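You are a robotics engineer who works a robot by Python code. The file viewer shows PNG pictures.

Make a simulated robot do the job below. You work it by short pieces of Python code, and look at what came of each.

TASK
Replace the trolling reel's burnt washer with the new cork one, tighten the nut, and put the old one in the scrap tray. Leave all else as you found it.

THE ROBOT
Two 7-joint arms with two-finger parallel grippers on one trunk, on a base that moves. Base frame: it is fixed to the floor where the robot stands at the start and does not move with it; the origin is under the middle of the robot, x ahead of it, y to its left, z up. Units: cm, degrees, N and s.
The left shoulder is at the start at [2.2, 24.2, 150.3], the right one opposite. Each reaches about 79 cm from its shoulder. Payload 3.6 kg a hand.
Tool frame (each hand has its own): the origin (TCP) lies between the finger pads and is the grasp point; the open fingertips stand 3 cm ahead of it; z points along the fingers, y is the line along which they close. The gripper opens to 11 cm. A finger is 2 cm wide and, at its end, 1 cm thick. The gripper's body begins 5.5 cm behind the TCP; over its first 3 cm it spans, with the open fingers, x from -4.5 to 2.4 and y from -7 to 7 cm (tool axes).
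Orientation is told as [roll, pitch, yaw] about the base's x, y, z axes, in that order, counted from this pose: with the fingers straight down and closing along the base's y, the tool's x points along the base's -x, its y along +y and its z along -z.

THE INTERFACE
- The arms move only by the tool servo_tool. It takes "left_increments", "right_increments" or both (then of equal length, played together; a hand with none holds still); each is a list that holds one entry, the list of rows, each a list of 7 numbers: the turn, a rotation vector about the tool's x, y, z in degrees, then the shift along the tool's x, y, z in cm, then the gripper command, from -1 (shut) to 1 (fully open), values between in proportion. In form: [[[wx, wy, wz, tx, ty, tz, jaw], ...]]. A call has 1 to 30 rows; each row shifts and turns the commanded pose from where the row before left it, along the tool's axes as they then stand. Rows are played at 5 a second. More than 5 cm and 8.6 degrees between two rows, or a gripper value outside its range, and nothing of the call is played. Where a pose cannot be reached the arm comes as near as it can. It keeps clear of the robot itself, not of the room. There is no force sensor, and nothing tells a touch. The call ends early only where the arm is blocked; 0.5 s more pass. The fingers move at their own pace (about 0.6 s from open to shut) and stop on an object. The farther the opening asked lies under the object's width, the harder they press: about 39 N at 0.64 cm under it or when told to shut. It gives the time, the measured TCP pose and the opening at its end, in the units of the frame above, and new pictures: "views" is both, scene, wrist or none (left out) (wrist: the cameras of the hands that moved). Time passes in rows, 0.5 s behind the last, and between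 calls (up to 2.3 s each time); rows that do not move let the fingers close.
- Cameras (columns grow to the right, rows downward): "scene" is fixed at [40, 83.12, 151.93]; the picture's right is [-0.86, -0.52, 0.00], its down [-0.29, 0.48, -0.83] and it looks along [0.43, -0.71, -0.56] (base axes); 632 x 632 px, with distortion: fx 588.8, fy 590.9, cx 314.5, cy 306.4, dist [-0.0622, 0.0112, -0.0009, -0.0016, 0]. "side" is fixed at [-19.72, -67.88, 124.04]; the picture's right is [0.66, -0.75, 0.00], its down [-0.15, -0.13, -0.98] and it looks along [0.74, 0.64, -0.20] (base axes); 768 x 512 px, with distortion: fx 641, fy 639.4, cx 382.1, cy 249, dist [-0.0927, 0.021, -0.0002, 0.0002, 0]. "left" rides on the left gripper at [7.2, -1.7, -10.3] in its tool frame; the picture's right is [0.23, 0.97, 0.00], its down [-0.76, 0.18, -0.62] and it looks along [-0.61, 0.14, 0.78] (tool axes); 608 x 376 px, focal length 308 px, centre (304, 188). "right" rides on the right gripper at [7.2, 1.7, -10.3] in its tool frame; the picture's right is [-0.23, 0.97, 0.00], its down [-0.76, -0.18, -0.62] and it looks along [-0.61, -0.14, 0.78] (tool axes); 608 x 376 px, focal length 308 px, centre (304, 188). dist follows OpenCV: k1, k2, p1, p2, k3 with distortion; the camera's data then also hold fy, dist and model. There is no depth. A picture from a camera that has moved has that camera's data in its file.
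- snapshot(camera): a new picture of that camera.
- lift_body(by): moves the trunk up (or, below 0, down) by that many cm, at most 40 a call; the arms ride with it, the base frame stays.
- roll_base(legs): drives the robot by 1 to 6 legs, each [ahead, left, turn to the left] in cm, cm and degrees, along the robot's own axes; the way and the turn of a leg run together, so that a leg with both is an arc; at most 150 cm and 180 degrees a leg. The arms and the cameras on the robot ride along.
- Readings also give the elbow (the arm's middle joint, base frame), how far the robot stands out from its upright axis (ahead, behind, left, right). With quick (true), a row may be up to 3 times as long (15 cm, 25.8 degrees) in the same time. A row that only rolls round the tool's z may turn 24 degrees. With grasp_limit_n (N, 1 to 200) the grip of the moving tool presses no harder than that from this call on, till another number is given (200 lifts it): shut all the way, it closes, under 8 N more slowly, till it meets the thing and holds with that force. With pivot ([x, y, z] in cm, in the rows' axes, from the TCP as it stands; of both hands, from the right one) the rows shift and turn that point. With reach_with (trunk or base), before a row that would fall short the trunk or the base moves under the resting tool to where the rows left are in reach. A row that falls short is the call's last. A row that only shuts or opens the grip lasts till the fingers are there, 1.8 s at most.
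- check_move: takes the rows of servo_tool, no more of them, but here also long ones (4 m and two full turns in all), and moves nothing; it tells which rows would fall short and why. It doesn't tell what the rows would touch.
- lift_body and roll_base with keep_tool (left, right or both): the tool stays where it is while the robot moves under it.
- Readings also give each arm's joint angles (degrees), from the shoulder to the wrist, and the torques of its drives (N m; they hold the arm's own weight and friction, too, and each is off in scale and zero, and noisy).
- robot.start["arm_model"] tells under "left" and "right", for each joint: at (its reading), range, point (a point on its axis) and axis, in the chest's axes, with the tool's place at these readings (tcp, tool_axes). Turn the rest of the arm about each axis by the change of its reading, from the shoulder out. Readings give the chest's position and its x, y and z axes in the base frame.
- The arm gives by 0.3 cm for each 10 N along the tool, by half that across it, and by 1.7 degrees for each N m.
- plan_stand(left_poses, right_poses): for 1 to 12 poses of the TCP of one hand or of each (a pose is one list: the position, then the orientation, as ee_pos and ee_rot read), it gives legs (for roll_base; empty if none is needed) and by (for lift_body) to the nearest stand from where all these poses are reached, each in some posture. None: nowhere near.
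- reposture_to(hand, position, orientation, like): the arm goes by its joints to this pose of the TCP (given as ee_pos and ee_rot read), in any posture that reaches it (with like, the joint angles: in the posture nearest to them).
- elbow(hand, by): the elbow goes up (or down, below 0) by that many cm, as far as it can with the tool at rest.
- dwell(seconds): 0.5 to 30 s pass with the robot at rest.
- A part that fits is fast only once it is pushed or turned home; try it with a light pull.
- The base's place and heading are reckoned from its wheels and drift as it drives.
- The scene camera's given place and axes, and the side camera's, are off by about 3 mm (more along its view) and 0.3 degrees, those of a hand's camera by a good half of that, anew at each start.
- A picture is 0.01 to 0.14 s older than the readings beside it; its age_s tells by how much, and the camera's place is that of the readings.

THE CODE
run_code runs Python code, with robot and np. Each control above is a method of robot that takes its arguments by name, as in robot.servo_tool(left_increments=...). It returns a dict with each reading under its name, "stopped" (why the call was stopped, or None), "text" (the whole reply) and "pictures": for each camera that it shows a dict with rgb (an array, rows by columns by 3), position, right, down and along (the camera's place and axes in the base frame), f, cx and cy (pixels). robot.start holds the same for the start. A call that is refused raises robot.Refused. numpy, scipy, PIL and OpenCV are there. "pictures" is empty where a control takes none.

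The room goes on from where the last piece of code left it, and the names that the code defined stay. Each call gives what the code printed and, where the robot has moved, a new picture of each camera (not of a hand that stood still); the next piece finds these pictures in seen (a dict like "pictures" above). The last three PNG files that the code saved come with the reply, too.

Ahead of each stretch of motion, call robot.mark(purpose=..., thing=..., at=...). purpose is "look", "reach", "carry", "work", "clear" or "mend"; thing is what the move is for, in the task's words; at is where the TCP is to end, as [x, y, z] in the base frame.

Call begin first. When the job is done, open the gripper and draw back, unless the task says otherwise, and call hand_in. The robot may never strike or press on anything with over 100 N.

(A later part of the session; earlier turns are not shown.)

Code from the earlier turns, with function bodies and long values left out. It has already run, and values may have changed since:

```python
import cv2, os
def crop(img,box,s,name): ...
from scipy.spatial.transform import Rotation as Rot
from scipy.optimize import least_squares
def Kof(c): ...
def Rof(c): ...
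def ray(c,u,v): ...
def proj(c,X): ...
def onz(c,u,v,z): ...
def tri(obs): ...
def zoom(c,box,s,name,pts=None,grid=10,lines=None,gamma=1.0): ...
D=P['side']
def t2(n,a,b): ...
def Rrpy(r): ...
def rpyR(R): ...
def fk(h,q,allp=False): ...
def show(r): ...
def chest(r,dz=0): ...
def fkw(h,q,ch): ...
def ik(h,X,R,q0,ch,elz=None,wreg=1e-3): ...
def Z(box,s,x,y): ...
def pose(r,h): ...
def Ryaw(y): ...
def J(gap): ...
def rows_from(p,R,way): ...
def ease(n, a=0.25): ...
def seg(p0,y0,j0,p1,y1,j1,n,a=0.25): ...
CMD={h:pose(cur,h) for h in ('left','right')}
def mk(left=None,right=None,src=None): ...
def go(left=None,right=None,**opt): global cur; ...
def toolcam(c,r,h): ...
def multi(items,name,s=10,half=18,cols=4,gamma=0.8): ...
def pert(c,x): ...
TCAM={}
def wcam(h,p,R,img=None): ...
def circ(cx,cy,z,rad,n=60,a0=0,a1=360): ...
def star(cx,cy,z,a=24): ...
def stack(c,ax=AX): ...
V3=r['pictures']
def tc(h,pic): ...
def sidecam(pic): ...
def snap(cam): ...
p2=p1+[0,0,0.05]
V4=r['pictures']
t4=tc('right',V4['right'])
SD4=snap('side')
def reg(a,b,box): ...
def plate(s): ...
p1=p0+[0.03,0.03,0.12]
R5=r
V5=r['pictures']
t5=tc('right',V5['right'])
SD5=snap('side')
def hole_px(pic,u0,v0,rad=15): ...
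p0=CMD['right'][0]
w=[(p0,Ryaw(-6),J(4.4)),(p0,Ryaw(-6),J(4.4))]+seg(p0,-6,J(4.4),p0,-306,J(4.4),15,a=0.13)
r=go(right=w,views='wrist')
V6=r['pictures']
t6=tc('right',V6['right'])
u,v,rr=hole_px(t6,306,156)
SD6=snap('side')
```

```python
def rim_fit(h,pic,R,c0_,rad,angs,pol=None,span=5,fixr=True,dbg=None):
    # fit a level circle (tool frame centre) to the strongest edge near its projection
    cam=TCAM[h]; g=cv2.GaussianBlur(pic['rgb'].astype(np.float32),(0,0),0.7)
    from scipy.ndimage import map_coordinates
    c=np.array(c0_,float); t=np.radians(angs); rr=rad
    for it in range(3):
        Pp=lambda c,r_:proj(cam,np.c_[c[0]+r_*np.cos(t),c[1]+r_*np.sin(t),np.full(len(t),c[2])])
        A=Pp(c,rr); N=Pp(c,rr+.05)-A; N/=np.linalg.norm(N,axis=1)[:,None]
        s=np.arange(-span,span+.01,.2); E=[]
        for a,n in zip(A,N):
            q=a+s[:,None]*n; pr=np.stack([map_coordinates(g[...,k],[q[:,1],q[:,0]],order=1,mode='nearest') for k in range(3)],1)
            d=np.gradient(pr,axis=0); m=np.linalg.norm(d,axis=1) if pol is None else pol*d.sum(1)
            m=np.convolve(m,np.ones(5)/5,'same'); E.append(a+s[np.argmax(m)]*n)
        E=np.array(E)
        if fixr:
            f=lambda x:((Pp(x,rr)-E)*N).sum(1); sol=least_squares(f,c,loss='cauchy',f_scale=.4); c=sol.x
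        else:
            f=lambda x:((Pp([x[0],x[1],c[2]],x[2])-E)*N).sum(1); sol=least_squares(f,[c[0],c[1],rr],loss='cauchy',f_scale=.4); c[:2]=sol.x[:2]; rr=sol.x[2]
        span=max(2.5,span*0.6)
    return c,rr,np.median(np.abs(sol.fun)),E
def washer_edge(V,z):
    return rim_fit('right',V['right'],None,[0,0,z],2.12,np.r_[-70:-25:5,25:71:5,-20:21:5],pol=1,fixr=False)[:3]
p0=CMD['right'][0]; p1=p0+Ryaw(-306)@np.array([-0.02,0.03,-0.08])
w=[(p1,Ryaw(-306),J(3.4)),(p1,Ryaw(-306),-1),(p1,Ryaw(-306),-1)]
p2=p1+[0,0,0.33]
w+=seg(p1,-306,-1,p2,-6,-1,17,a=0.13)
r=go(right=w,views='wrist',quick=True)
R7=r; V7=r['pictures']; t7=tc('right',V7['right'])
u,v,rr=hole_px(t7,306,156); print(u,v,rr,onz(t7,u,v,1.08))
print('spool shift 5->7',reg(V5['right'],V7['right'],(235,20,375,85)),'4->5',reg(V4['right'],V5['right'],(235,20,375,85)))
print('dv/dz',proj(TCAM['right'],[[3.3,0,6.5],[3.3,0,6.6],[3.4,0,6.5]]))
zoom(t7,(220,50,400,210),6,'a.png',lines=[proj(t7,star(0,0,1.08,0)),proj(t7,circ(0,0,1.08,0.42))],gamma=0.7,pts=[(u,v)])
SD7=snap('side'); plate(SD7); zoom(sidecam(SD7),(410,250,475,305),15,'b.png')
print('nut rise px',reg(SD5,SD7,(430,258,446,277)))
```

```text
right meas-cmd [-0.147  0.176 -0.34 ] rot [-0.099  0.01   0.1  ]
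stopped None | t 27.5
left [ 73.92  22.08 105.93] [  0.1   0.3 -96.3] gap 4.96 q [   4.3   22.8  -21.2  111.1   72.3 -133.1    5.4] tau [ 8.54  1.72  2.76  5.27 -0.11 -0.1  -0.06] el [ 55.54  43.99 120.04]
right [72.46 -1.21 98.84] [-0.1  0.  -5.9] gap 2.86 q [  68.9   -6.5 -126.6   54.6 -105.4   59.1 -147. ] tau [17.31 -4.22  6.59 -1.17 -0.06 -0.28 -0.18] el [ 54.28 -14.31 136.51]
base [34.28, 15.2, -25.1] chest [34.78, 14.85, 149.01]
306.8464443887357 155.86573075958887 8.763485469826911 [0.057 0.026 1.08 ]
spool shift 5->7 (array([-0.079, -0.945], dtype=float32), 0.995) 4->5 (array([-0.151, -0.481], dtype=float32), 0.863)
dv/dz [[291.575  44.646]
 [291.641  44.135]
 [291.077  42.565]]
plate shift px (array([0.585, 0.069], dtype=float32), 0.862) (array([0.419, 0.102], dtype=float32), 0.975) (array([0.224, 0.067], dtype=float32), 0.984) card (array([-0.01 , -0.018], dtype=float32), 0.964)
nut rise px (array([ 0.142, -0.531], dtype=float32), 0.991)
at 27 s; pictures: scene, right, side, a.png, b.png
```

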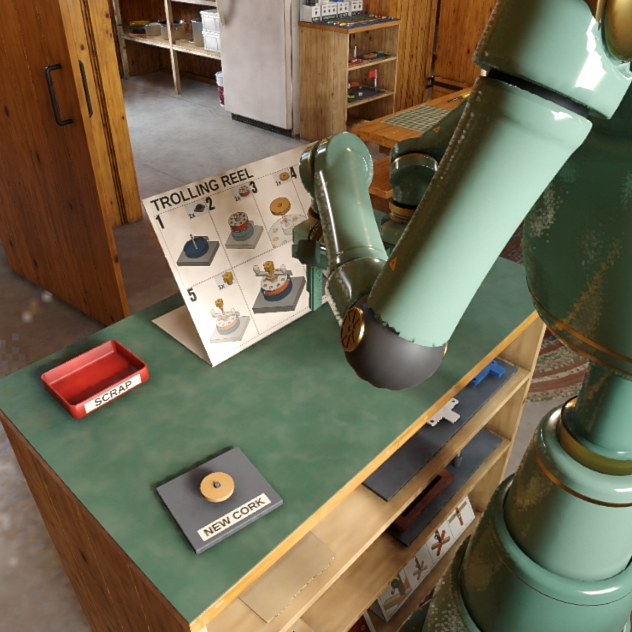

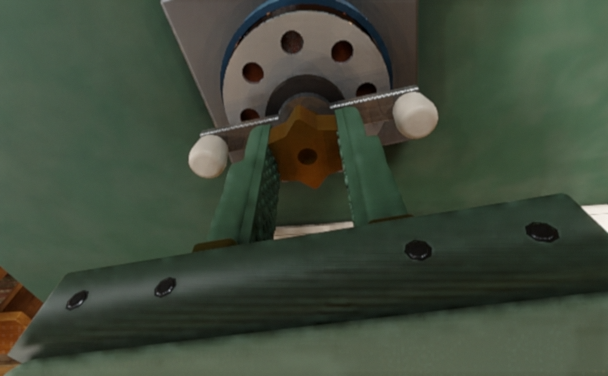

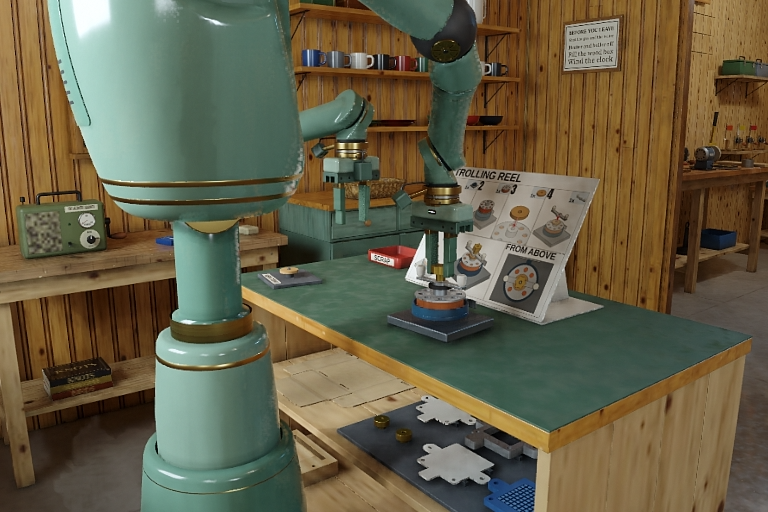

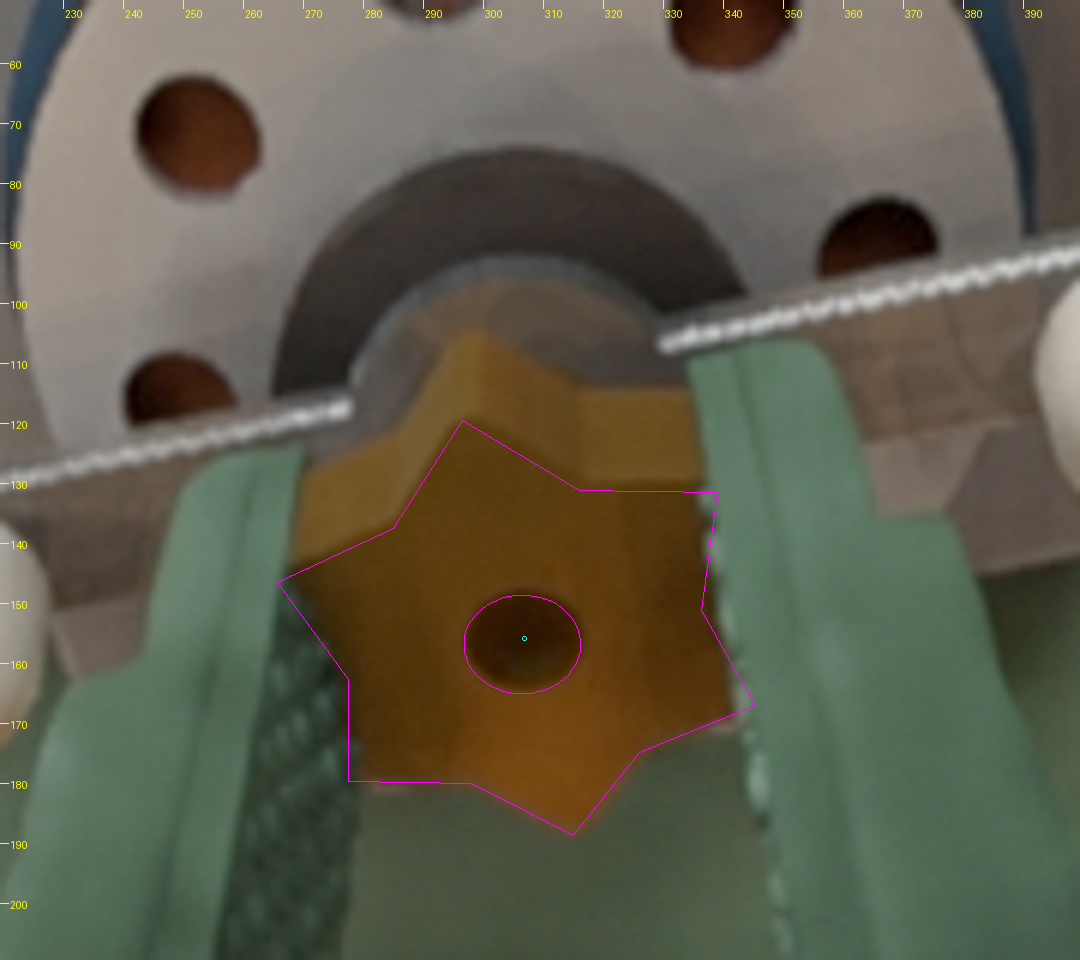

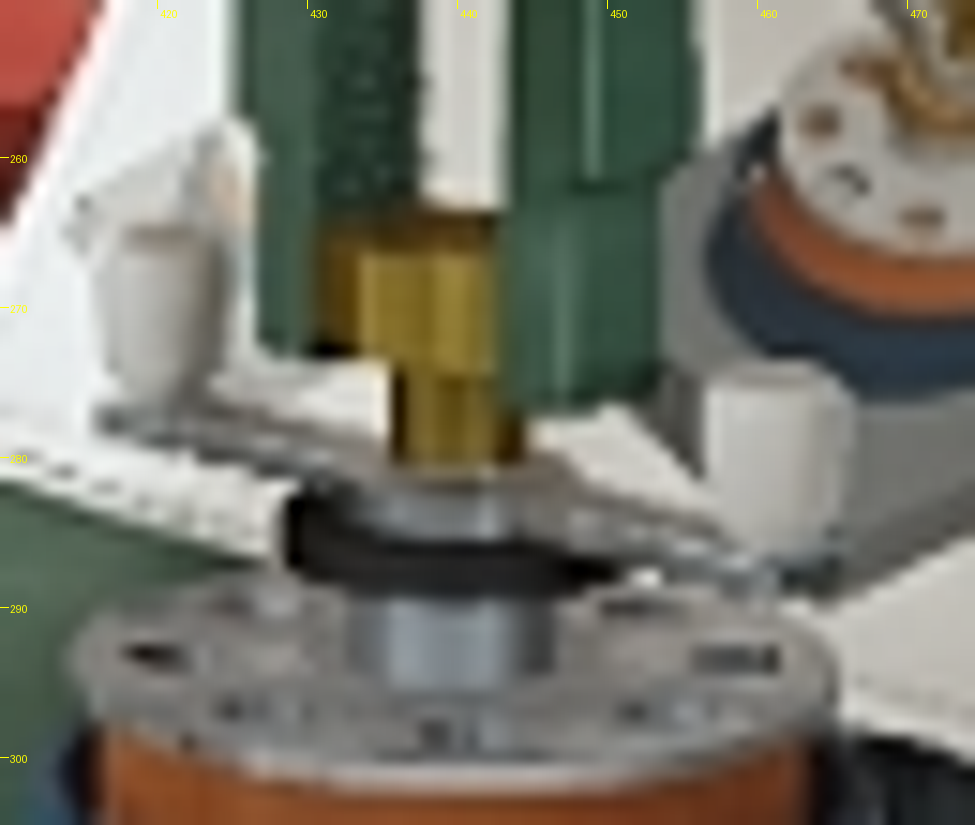

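```python
def jac(h,r):
    q=np.array(r[h+'_joint angles'],float); ch=chest(r); x0,R_,_=fkw(h,q,ch); Jm=np.zeros((6,7))
    for i in range(7):
        d=q.copy(); d[i]+=0.01; x,R1_,_=fkw(h,d,ch)
        Jm[:3,i]=(x-x0)/100/np.radians(.01); Jm[3:,i]=Rot.from_matrix(R1_@R_.T).as_rotvec()/np.radians(.01)
    return Jm
def dforce(h,ra,rb):
    # force the hand exerts at b more than at a (same posture), N
    Jm=jac(h,rb); dt=np.array(rb[h+'_joint torques'])-np.array(ra[h+'_joint torques'])
    wv=np.array([1/.5,1/.5,1/.5,1/.4,1/.1,1/.1,1/.1])
    return np.linalg.lstsq(Jm[:3].T*wv[:,None],dt*wv,rcond=None)[0]
print('pull at last stroke end',dforce('right',R5,R7))
STROKES=[270,300]
def rewind(dz):
    p0=CMD['right'][0]; p1=p0+[0,0,dz]
    w=[(p1,Ryaw(-6),-1),(p1,Ryaw(-6),J(4.4)),(p1,Ryaw(-6),J(4.4))]+seg(p1,-6,J(4.4),p1,-306,J(4.4),15,a=0.13)
    r=go(right=w,views='wrist'); u,v,rr=hole_px(r['pictures']['right'],306,156); o=onz(TCAM['right'],u,v,1.08); print('hole',u,v,rr,o); return r,o
def stroke(o,rise):
    p0=CMD['right'][0]; p1=p0+Ryaw(-306)@np.array([0.5*(o[0]-0.02),0.8*(o[1]-0.025),0])
    w=[(p1,Ryaw(-306),J(3.4)),(p1,Ryaw(-306),-1),(p1,Ryaw(-306),-1)]+seg(p1,-306,-1,p1+[0,0,rise],-6,-1,17,a=0.13)
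    r=go(right=w,views='wrist',quick=True); STROKES.append(300)
    print('force vs R5',dforce('right',R5,r),'spool shift',reg(V5['right'],r['pictures']['right'],(235,20,375,85)),'hole',hole_px(r['pictures']['right'],306,156))
    return r
r,o=rewind(-0.22)
if np.hypot(*o[:2])<0.25:
    R8=stroke(o,0.28); V8=R8['pictures']
    zoom(V8['right'],(220,50,400,210),6,'a.png',gamma=0.7)
    SD8=snap('side'); plate(SD8); zoom(sidecam(SD8),(410,250,475,305),15,'b.png'); print('nut rise px',reg(SD5,SD8,(430,258,446,277)))
```

```text
pull at last stroke end [ 0.051  1.557 11.516]
right meas-cmd [-0.137  0.176 -0.1  ] rot [0.036 0.221 0.1  ]
stopped None | t 31.6
left [ 73.89  22.11 105.94] [  0.1   0.3 -96.3] gap 4.96 q [   4.3   22.8  -21.2  111.    72.3 -133.1    5.3] tau [ 8.66  1.55  2.92  5.17 -0.11 -0.06 -0.05] el [ 55.54  43.99 120.04]
right [72.47 -1.21 98.86] [ 0.2  0.1 54.1] gap 4.46 q [  53.2   -1.   -92.7   54.2 -143.6   80.5  140.2] tau [12.91 -3.87  4.47  2.44  0.13 -0.07 -0.16] el [ 50.33 -15.38 130.21]
base [34.28, 15.2, -25.1] chest [34.75, 14.88, 149.03]
hole 305.8879716803495 155.18511711983132 8.946601224112932 [ 0.1   -0.007  1.08 ]
right meas-cmd [-0.045  0.054 -0.42 ] rot [ 0.209  0.079 -0.   ]
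stopped None | t 36.4
left [ 73.91  22.11 105.93] [  0.1   0.3 -96.3] gap 4.96 q [   4.3   22.8  -21.2  111.1   72.3 -133.1    5.3] tau [ 8.7   1.65  2.8   5.41 -0.1  -0.12 -0.07] el [ 55.54  43.99 120.04]
right [72.56 -1.38 98.82] [ 0.2  0.1 -6. ] gap 2.82 q [  69.3   -6.6 -127.1   54.5 -104.3   58.6 -147. ] tau [16.21 -3.22  5.26 -0.98 -0.18 -0.22 -0.16] el [ 54.21 -14.33 136.24]
base [34.28, 15.2, -25.1] chest [34.77, 14.88, 149.03]
force vs R5 [-0.026  0.599  7.684] spool shift (array([-0.594, -2.089], dtype=float32), 0.992) hole (np.float64(306.7246004542639), np.float64(155.39347511872802), np.float64(8.886738308613781))
plate shift px (array([0.495, 0.001], dtype=float32), 0.907) (array([0.423, 0.112], dtype=float32), 0.975) (array([0.193, 0.093], dtype=float32), 0.98) card (array([-0.016, -0.024], dtype=float32), 0.964)
nut rise px (array([ 0.318, -1.061], dtype=float32), 0.982)
at 36 s; pictures: scene, side, a.png, b.png
```

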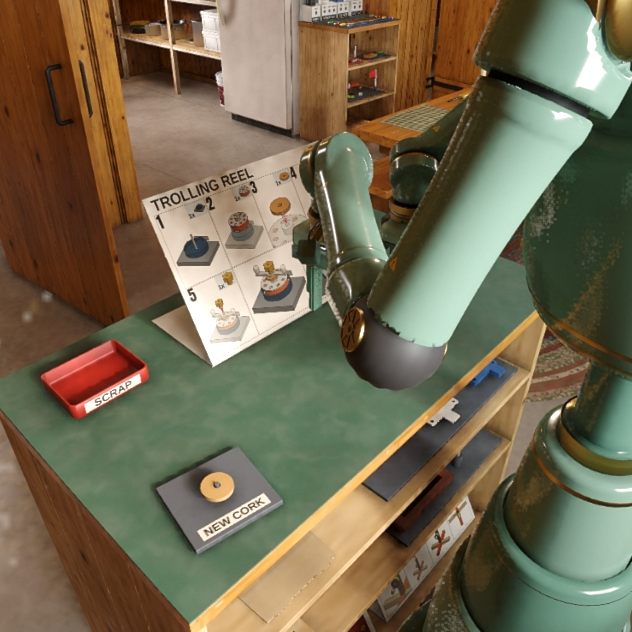

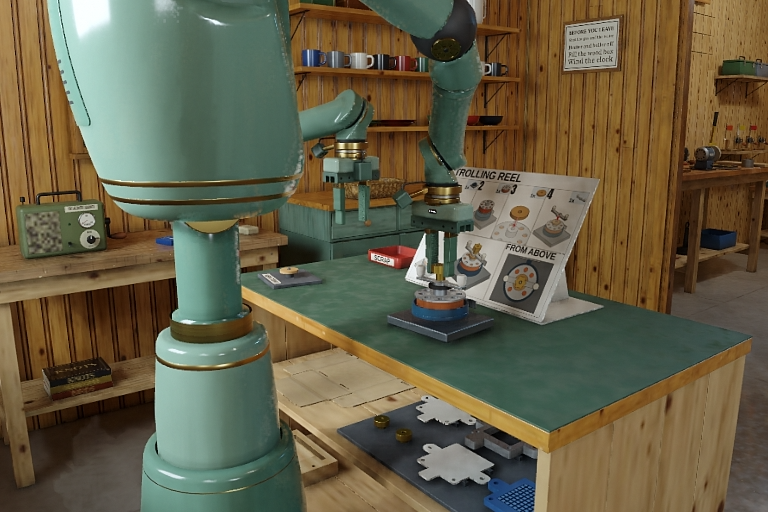

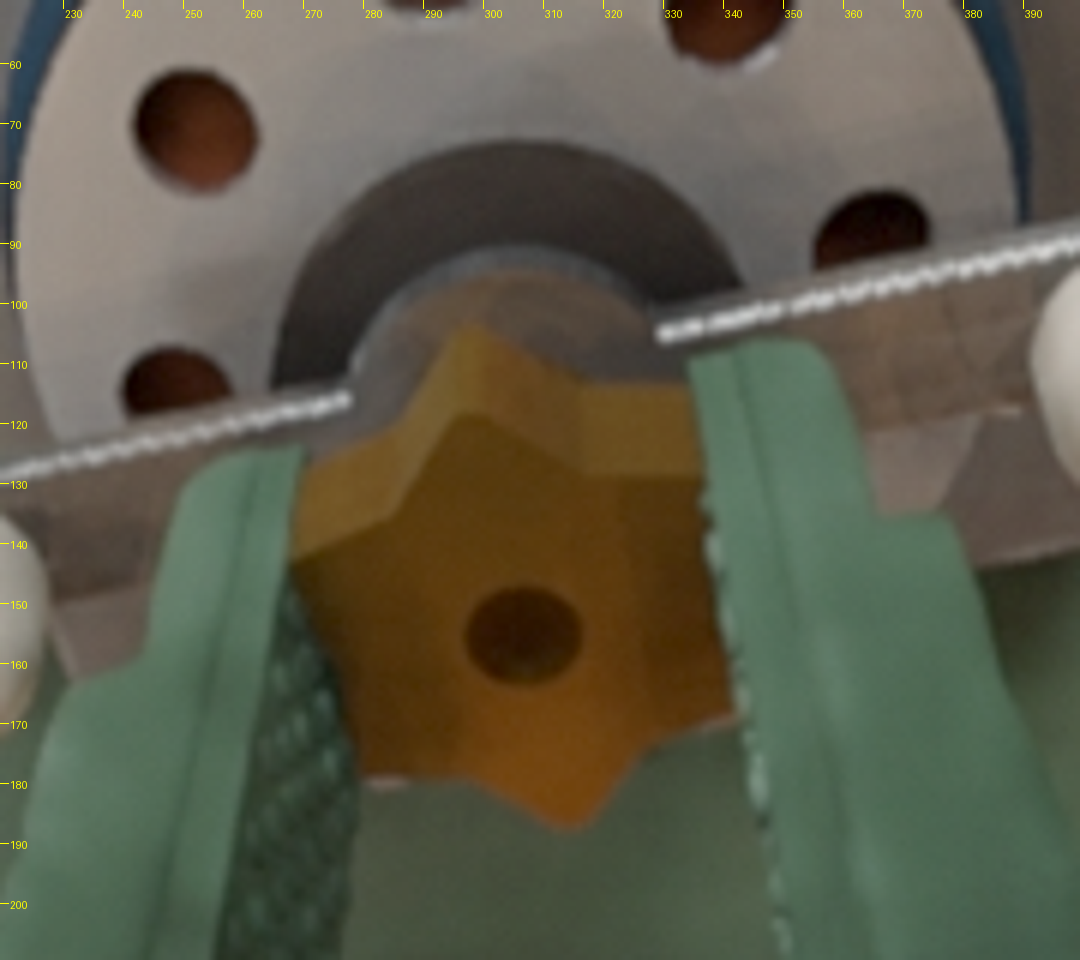

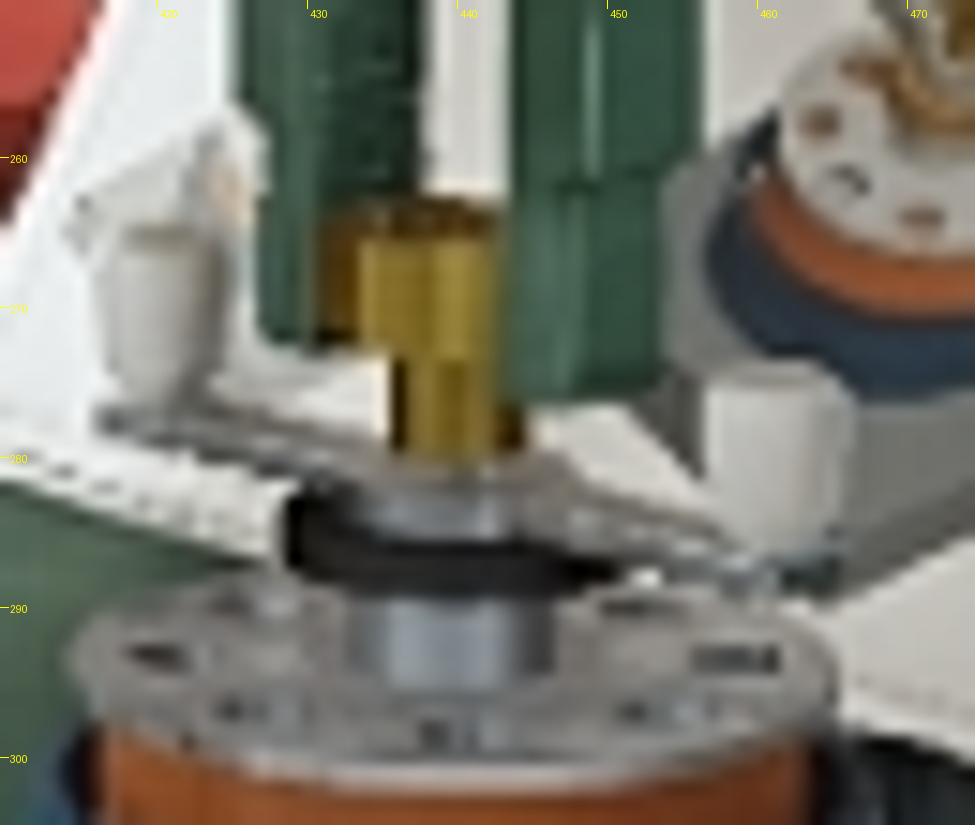

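```python
r,o=rewind(-0.22)
if np.hypot(*o[:2])<0.25:
    R9=stroke(o,0.30); V9=R9['pictures']
    zoom(V9['right'],(220,50,400,210),6,'a.png',gamma=0.7)
    SD9=snap('side'); plate(SD9); zoom(sidecam(SD9),(410,250,475,305),15,'b.png'); print('nut rise px',reg(SD8,SD9,(430,258,446,277)))
```

```text
right meas-cmd [-0.085 -0.116 -0.15 ] rot [-0.081  0.059 -0.   ]
stopped None | t 40.8
left [ 73.89  22.1  105.94] [  0.1   0.3 -96.3] gap 4.96 q [   4.3   22.8  -21.3  110.7   71.7 -132.4    4.8] tau [ 8.57  1.62  2.95  5.35 -0.12 -0.08 -0.07] el [ 55.69  43.89 120.4 ]
right [72.52 -1.55 98.87] [ 0.   0.1 54. ] gap 4.38 q [  54.    -1.3  -94.7   53.7 -141.5   79.1  141.1] tau [12.82 -4.64  4.46  1.95  0.1   0.02 -0.16] el [ 50.22 -15.25 130.7 ]
base [34.28, 15.2, -25.1] chest [34.7, 14.85, 149.26]
hole 308.12612169442303 156.43755405158805 8.921930258280652 [0.016 0.073 1.08 ]
right meas-cmd [ 0.015  0.21  -0.38 ] rot [0.12  0.189 0.4  ]
stopped None | t 45.6
left [ 73.94  22.13 105.92] [  0.1   0.3 -96.3] gap 4.96 q [   4.3   22.8  -21.3  110.7   71.7 -132.4    4.8] tau [ 8.44  1.56  2.83  5.31 -0.14 -0.06 -0.07] el [ 55.69  43.89 120.4 ]
right [72.59 -1.2  98.94] [ 0.1  0.2 -5.6] gap 2.86 q [  69.2   -6.9 -127.6   54.1 -103.6   58.3 -147.5] tau [15.49 -2.69  4.57 -0.73  0.02  0.36 -0.11] el [ 54.09 -14.32 136.46]
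base [34.28, 15.2, -25.1] chest [34.89, 14.85, 149.24]
force vs R5 [-3.269 -0.648  9.028] spool shift (array([-0.336, -2.703], dtype=float32), 0.989) hole (np.float64(306.61613640934723), np.float64(155.7219668809547), np.float64(8.928705390247833))
plate shift px (array([ 0.439, -0.04 ], dtype=float32), 0.914) (array([0.423, 0.112], dtype=float32), 0.979) (array([0.237, 0.061], dtype=float32), 0.98) card (array([ 0.011, -0.025], dtype=float32), 0.964)
nut rise px (array([ 0.015, -0.422], dtype=float32), 0.963)
at 46 s; pictures: scene, side, a.png, b.png
```

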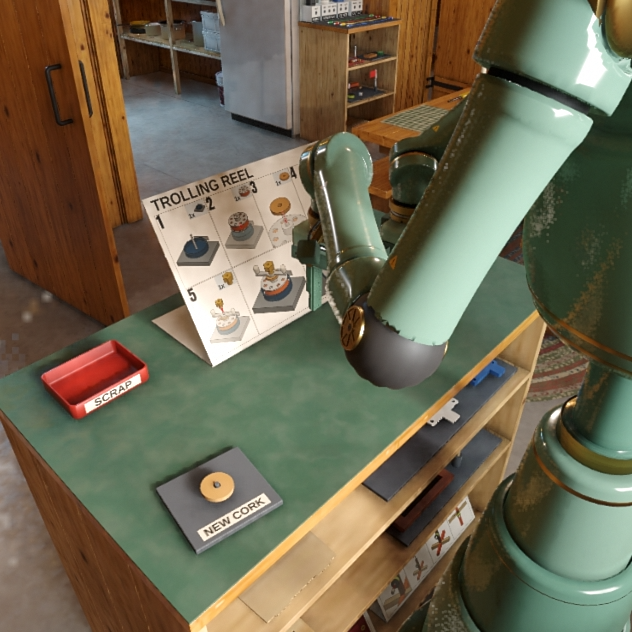

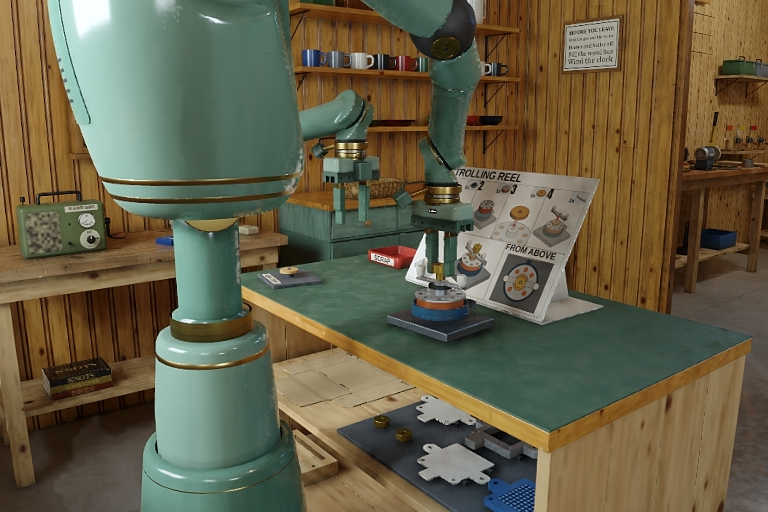

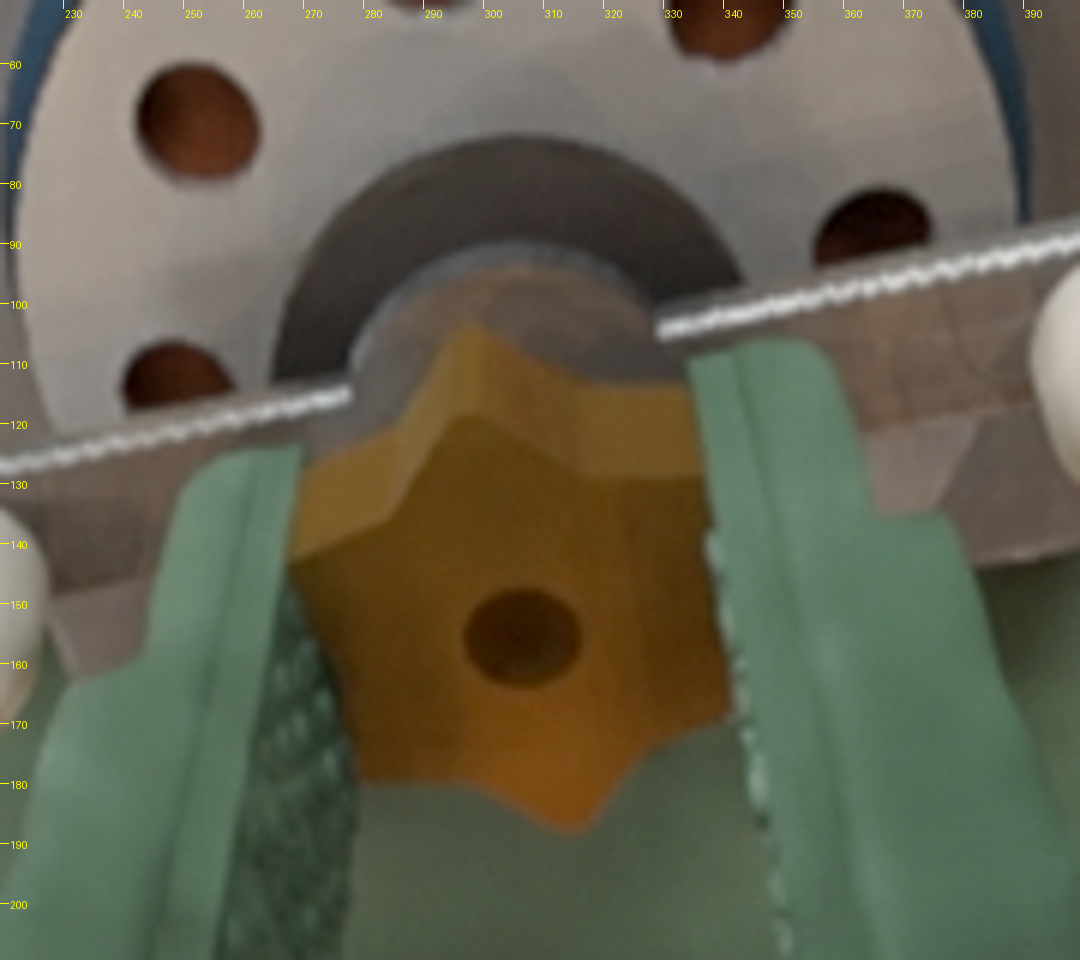

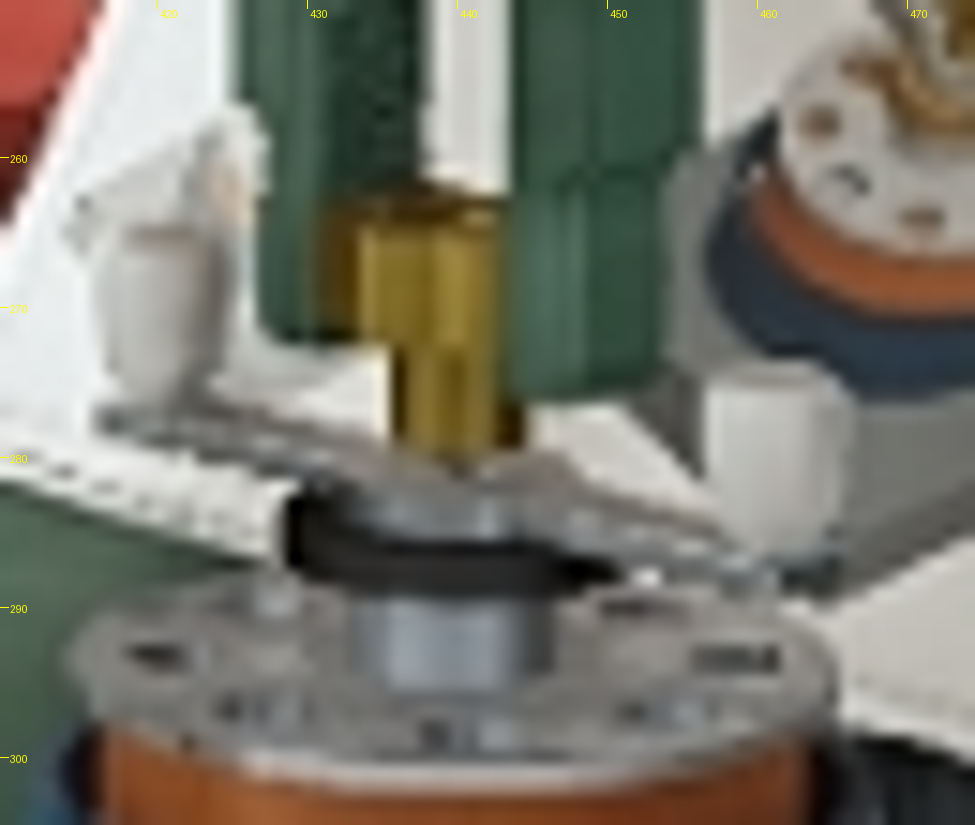

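```python
r,o=rewind(-0.2)
if np.hypot(*o[:2])<0.25:
    R10=stroke(o,0.30); V10=R10['pictures']
    zoom(V10['right'],(220,50,400,210),6,'a.png',gamma=0.7)
    SD10=snap('side'); plate(SD10); zoom(sidecam(SD10),(410,250,475,305),15,'b.png'); print('nut rise px',reg(SD9,SD10,(430,258,446,277)))
```

```text
right meas-cmd [ 0.045 -0.    -0.07 ] rot [0.059 0.081 0.1  ]
stopped None | t 49.9
left [ 73.89  22.1  105.94] [  0.1   0.3 -96.3] gap 4.96 q [   4.3   22.8  -21.3  110.8   71.9 -132.7    5. ] tau [ 8.62  1.58  2.73  5.42 -0.1  -0.1  -0.05] el [ 55.44  44.08 120.  ]
right [72.62 -1.41 99.05] [ 0.1  0.  54.1] gap 4.46 q [  54.6   -1.   -95.5   54.3 -140.4   78.7  141.5] tau [12.13 -4.47  4.74  2.03  0.14 -0.1  -0.17] el [ 50.68 -15.36 130.76]
base [34.28, 15.2, -25.1] chest [34.7, 14.74, 149.1]
hole 308.0999077774362 156.57731324930833 8.924736840575667 [0.01 0.07 1.08]
right meas-cmd [-0.098  0.084 -0.1  ] rot [0.01  0.099 0.   ]
stopped None | t 54.5
left [ 73.91  22.1  105.93] [  0.1   0.3 -96.3] gap 4.96 q [   4.3   22.8  -21.3  110.8   71.9 -132.6    5. ] tau [ 8.7   1.78  2.61  5.56 -0.08 -0.13 -0.02] el [ 55.44  44.08 120.  ]
right [72.45 -1.3  99.32] [ 0.   0.1 -6. ] gap 2.84 q [  70.1   -6.8 -128.1   55.3 -103.3   58.1 -146.4] tau [12.57 -1.96  4.34 -0.77  0.13  0.27 -0.09] el [ 54.52 -14.57 136.59]
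base [34.28, 15.2, -25.1] chest [34.72, 14.74, 149.1]
force vs R5 [-3.049 -0.01   2.41 ] spool shift (array([ 0.335, -3.68 ], dtype=float32), 0.971) hole (np.float64(306.6412412730075), np.float64(155.34340526490766), np.float64(8.865461746088936))
plate shift px (array([ 0.388, -0.076], dtype=float32), 0.911) (array([0.426, 0.12 ], dtype=float32), 0.978) (array([0.189, 0.115], dtype=float32), 0.976) card (array([-0.011, -0.019], dtype=float32), 0.963)
nut rise px (array([-0.103, -1.436], dtype=float32), 0.94)
at 55 s; pictures: scene, right, side, a.png, b.png
```

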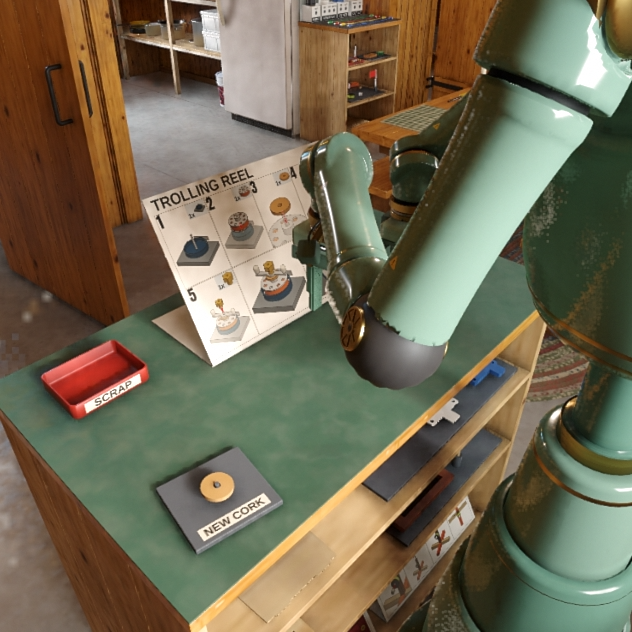

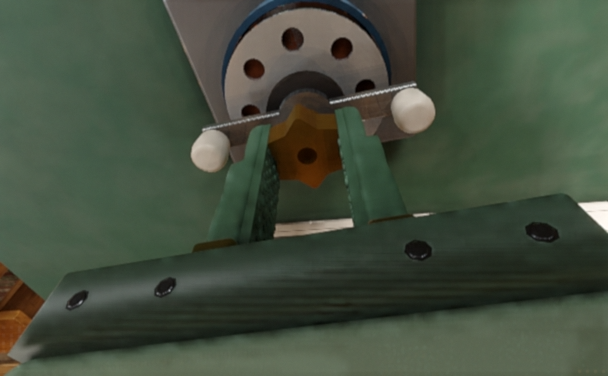

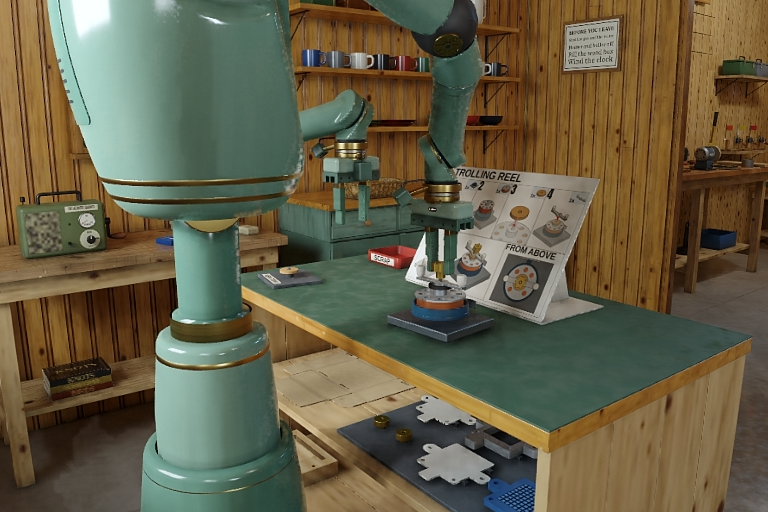

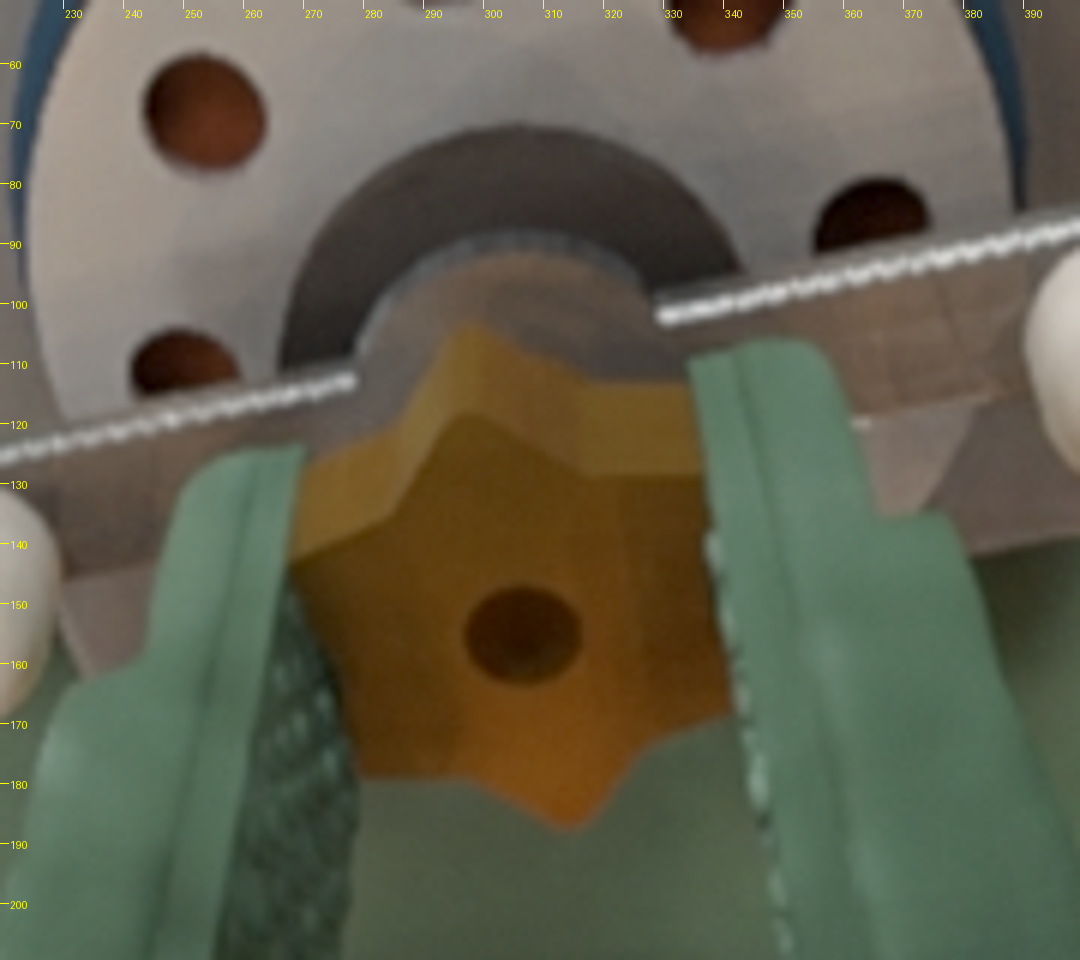

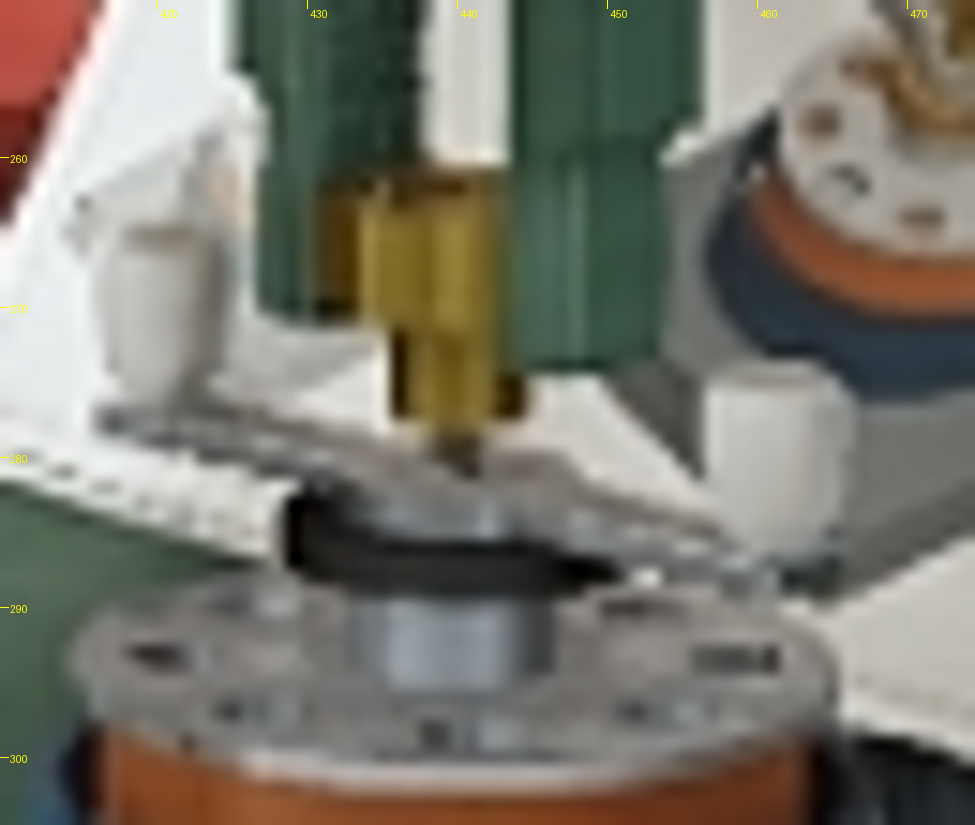

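```python
PN_FREE=CMD['right'][0].copy(); print('free pose cmd',PN_FREE)
robot.mark(purpose='carry',thing='the nut (off the shaft, held aside)',at=[62,-17.5,106])
p0=CMD['right'][0]
r=go(right=[(p0+[0,0,0.15],Ryaw(-6),-1),(p0+[0,0,0.4],Ryaw(-6),-1)],views='wrist'); R11=r; V11=r['pictures']
F=dforce('right',R10,r); print('F',F)
if F[2]<5:
    p0=CMD['right'][0]; PARK=np.array([62,-17.5,106.])
    def bez(pts,n,a=0.25):
        pts=np.array(pts,float); out=[]
        tt=np.linspace(0,1,400); Q=[]
        for t in tt:
            q=pts.copy()
            while len(q)>1: q=q[:-1]*(1-t)+q[1:]*t
            Q.append(q[0])
        Q=np.array(Q); L=np.r_[0,np.cumsum(np.linalg.norm(np.diff(Q,axis=0),axis=1))]; L/=L[-1]
        return [np.array([np.interp(s,L,Q[:,k]) for k in range(3)]) for s in ease(n,a)]
    wR=[(p0+[0,0,dz],Ryaw(-6),-1) for dz in (0.5,1.3,2.5)]
    wR+=[(p,Ryaw(-6),-1) for p in bez([p0+[0,0,2.5],p0+[0,0,6],PARK],9,0.15)]
    pl=CMD['left'][0]
    wL=[(pl,Ryaw(-96.5),J(5))]*5+[(p,Ryaw(-96.5),J(4.4)) for p in bez([pl,[72.7,3,104],[72.58,-1.35,100.6]],11,0.25)]
    print(robot.check_move(**mk(wL,wR))['text'])
    for a,b_ in zip(wL,wR+[wR[-1]]*5): print(np.round(a[0],1),np.round(b_[0],1),round(np.linalg.norm(a[0]-b_[0]),1))
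```

```text
free pose cmd [72.548 -1.384 99.42 ]
right meas-cmd [ 0.012 -0.046 -0.11 ] rot [ 0.099 -0.01   0.2  ]
stopped None | t 55.3
left [ 73.89  22.1  105.93] [  0.1   0.3 -96.3] gap 4.96 q [   4.3   22.8  -21.3  110.8   71.9 -132.7    5. ] tau [ 8.52  1.49  2.96  5.52 -0.11 -0.04 -0.06] el [ 55.44  44.08 120.  ]
right [72.56 -1.43 99.71] [ 0.1  0.  -5.8] gap 2.84 q [  70.8   -6.5 -128.    56.4 -103.4   58.4 -146. ] tau [13.55 -2.78  4.86 -0.8   0.16  0.   -0.21] el [ 54.44 -14.53 137.54]
base [34.28, 15.2, -25.1] chest [34.7, 14.74, 149.1]
F [1.158 1.131 1.447]
every row is in reach
[ 74.  22. 106.] [ 72.5  -1.4 100.3] 24.1
[ 74.  22. 106.] [ 72.5  -1.4 101.1] 23.9
[ 74.  22. 106.] [ 72.5  -1.4 102.3] 23.7
[ 74.  22. 106.] [ 72.4  -1.7 103.2] 23.9
[ 74.  22. 106.] [ 71.1  -3.6 104.5] 25.8
[ 74.   21.5 105.9] [ 69.7  -5.7 105.1] 27.5
[ 73.9  19.9 105.8] [ 68.3  -7.9 105.4] 28.3
[ 73.7  17.3 105.4] [ 66.8 -10.1 105.7] 28.2
[ 73.5  14.4 105.1] [ 65.4 -12.3 105.8] 27.9
[ 73.3  11.5 104.6] [ 64.  -14.5 105.9] 27.6
[ 73.1   8.6 104.1] [ 62.5 -16.7 106. ] 27.5
[ 72.9   5.8 103.4] [ 62.  -17.5 106. ] 25.8
[ 72.8   3.  102.6] [ 62.  -17.5 106. ] 23.4
[ 72.7   0.5 101.7] [ 62.  -17.5 106. ] 21.3
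[ 72.6  -0.9 100.9] [ 62.  -17.5 106. ] 20.3
[ 72.6  -1.4 100.6] [ 62.  -17.5 106. ] 20.0
at 55 s; pictures: scene, right, side
```

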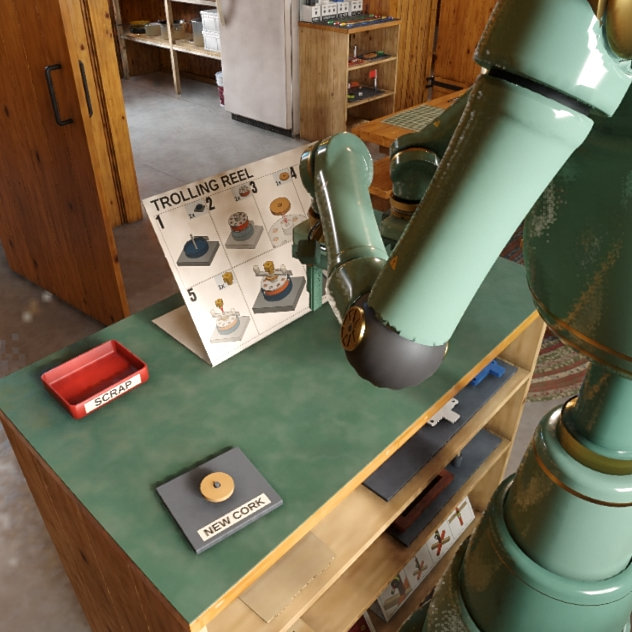

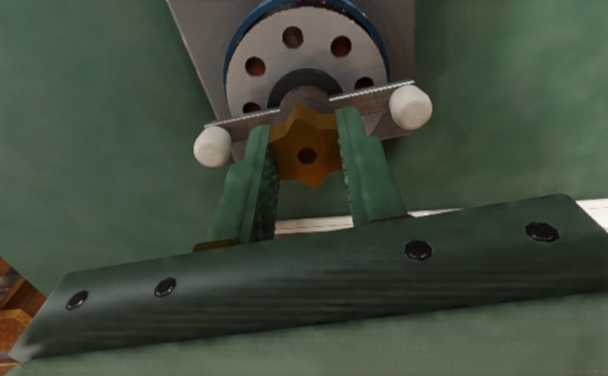

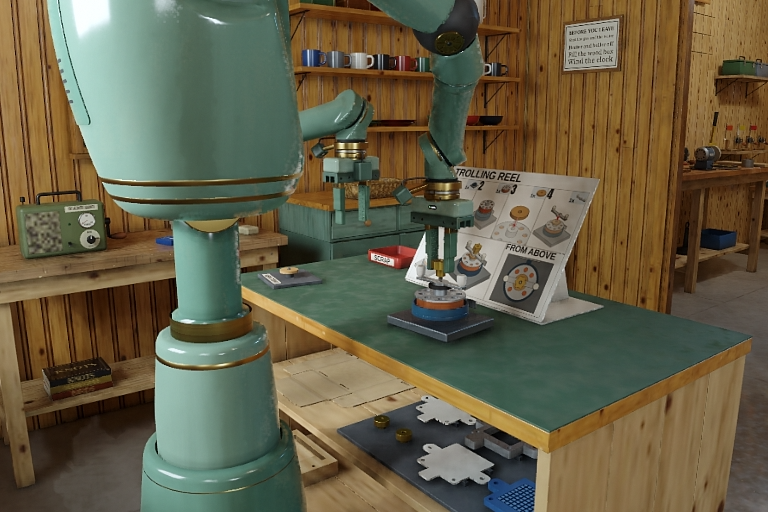

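```python
robot.mark(purpose='reach',thing='the handle (the right hand holds the nut aside)',at=[72.55,-1.35,97.3])
r=go(wL,wR,views='wrist'); R12=r; V12=r['pictures']
cl12=wcam('left',*pose(r,'left'),V12['left']); cr12=wcam('right',*pose(r,'right'),V12['right'])
AX=np.array([72.54,-1.33])
def stack2(c,ax=AX):
    return [proj(c,l) for l in [circ(*ax,94.7,1.45),circ(*ax,94.2,2.12),circ(*ax,92.15,4.7),circ(*ax,94.7,0.35)]]
zoom(cl12,(220,20,400,180),6.5,'a.png',lines=stack2(cl12),gamma=0.8)
zoom(cr12,(500,80,608,200),9,'b.png',gamma=0.8)
SD12=snap('side'); zoom(sidecam(SD12),(410,250,475,305),15,'c.png')
```

```text
left meas-cmd [-0.2  -0.05  0.01] rot [ 0.287 -0.133  0.1  ]
right meas-cmd [-0.02 -0.14 -0.29] rot [ 0.099 -0.01   0.2  ]
stopped None | t 59.1
left [ 72.38  -1.4  100.61] [  0.1   0.3 -96.4] gap 4.4 q [  28.8   -5.7  -42.4   63.8   49.3 -108.2    3.4] tau [14.32 -6.89  1.42  5.32 -0.2  -0.06 -0.09] el [ 59.63  24.86 122.73]
right [ 61.98 -17.64 105.71] [ 0.1  0.  -5.8] gap 2.84 q [  85.    29.  -130.7   96.8 -117.5   55.9 -139.6] tau [12.95 -0.36  5.57  0.33  0.01 -0.05 -0.17] el [ 46.27 -31.72 145.04]
base [34.28, 15.2, -25.1] chest [34.68, 14.71, 149.08]
at 59 s; pictures: scene, right, left, side, a.png, b.png, c.png
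```

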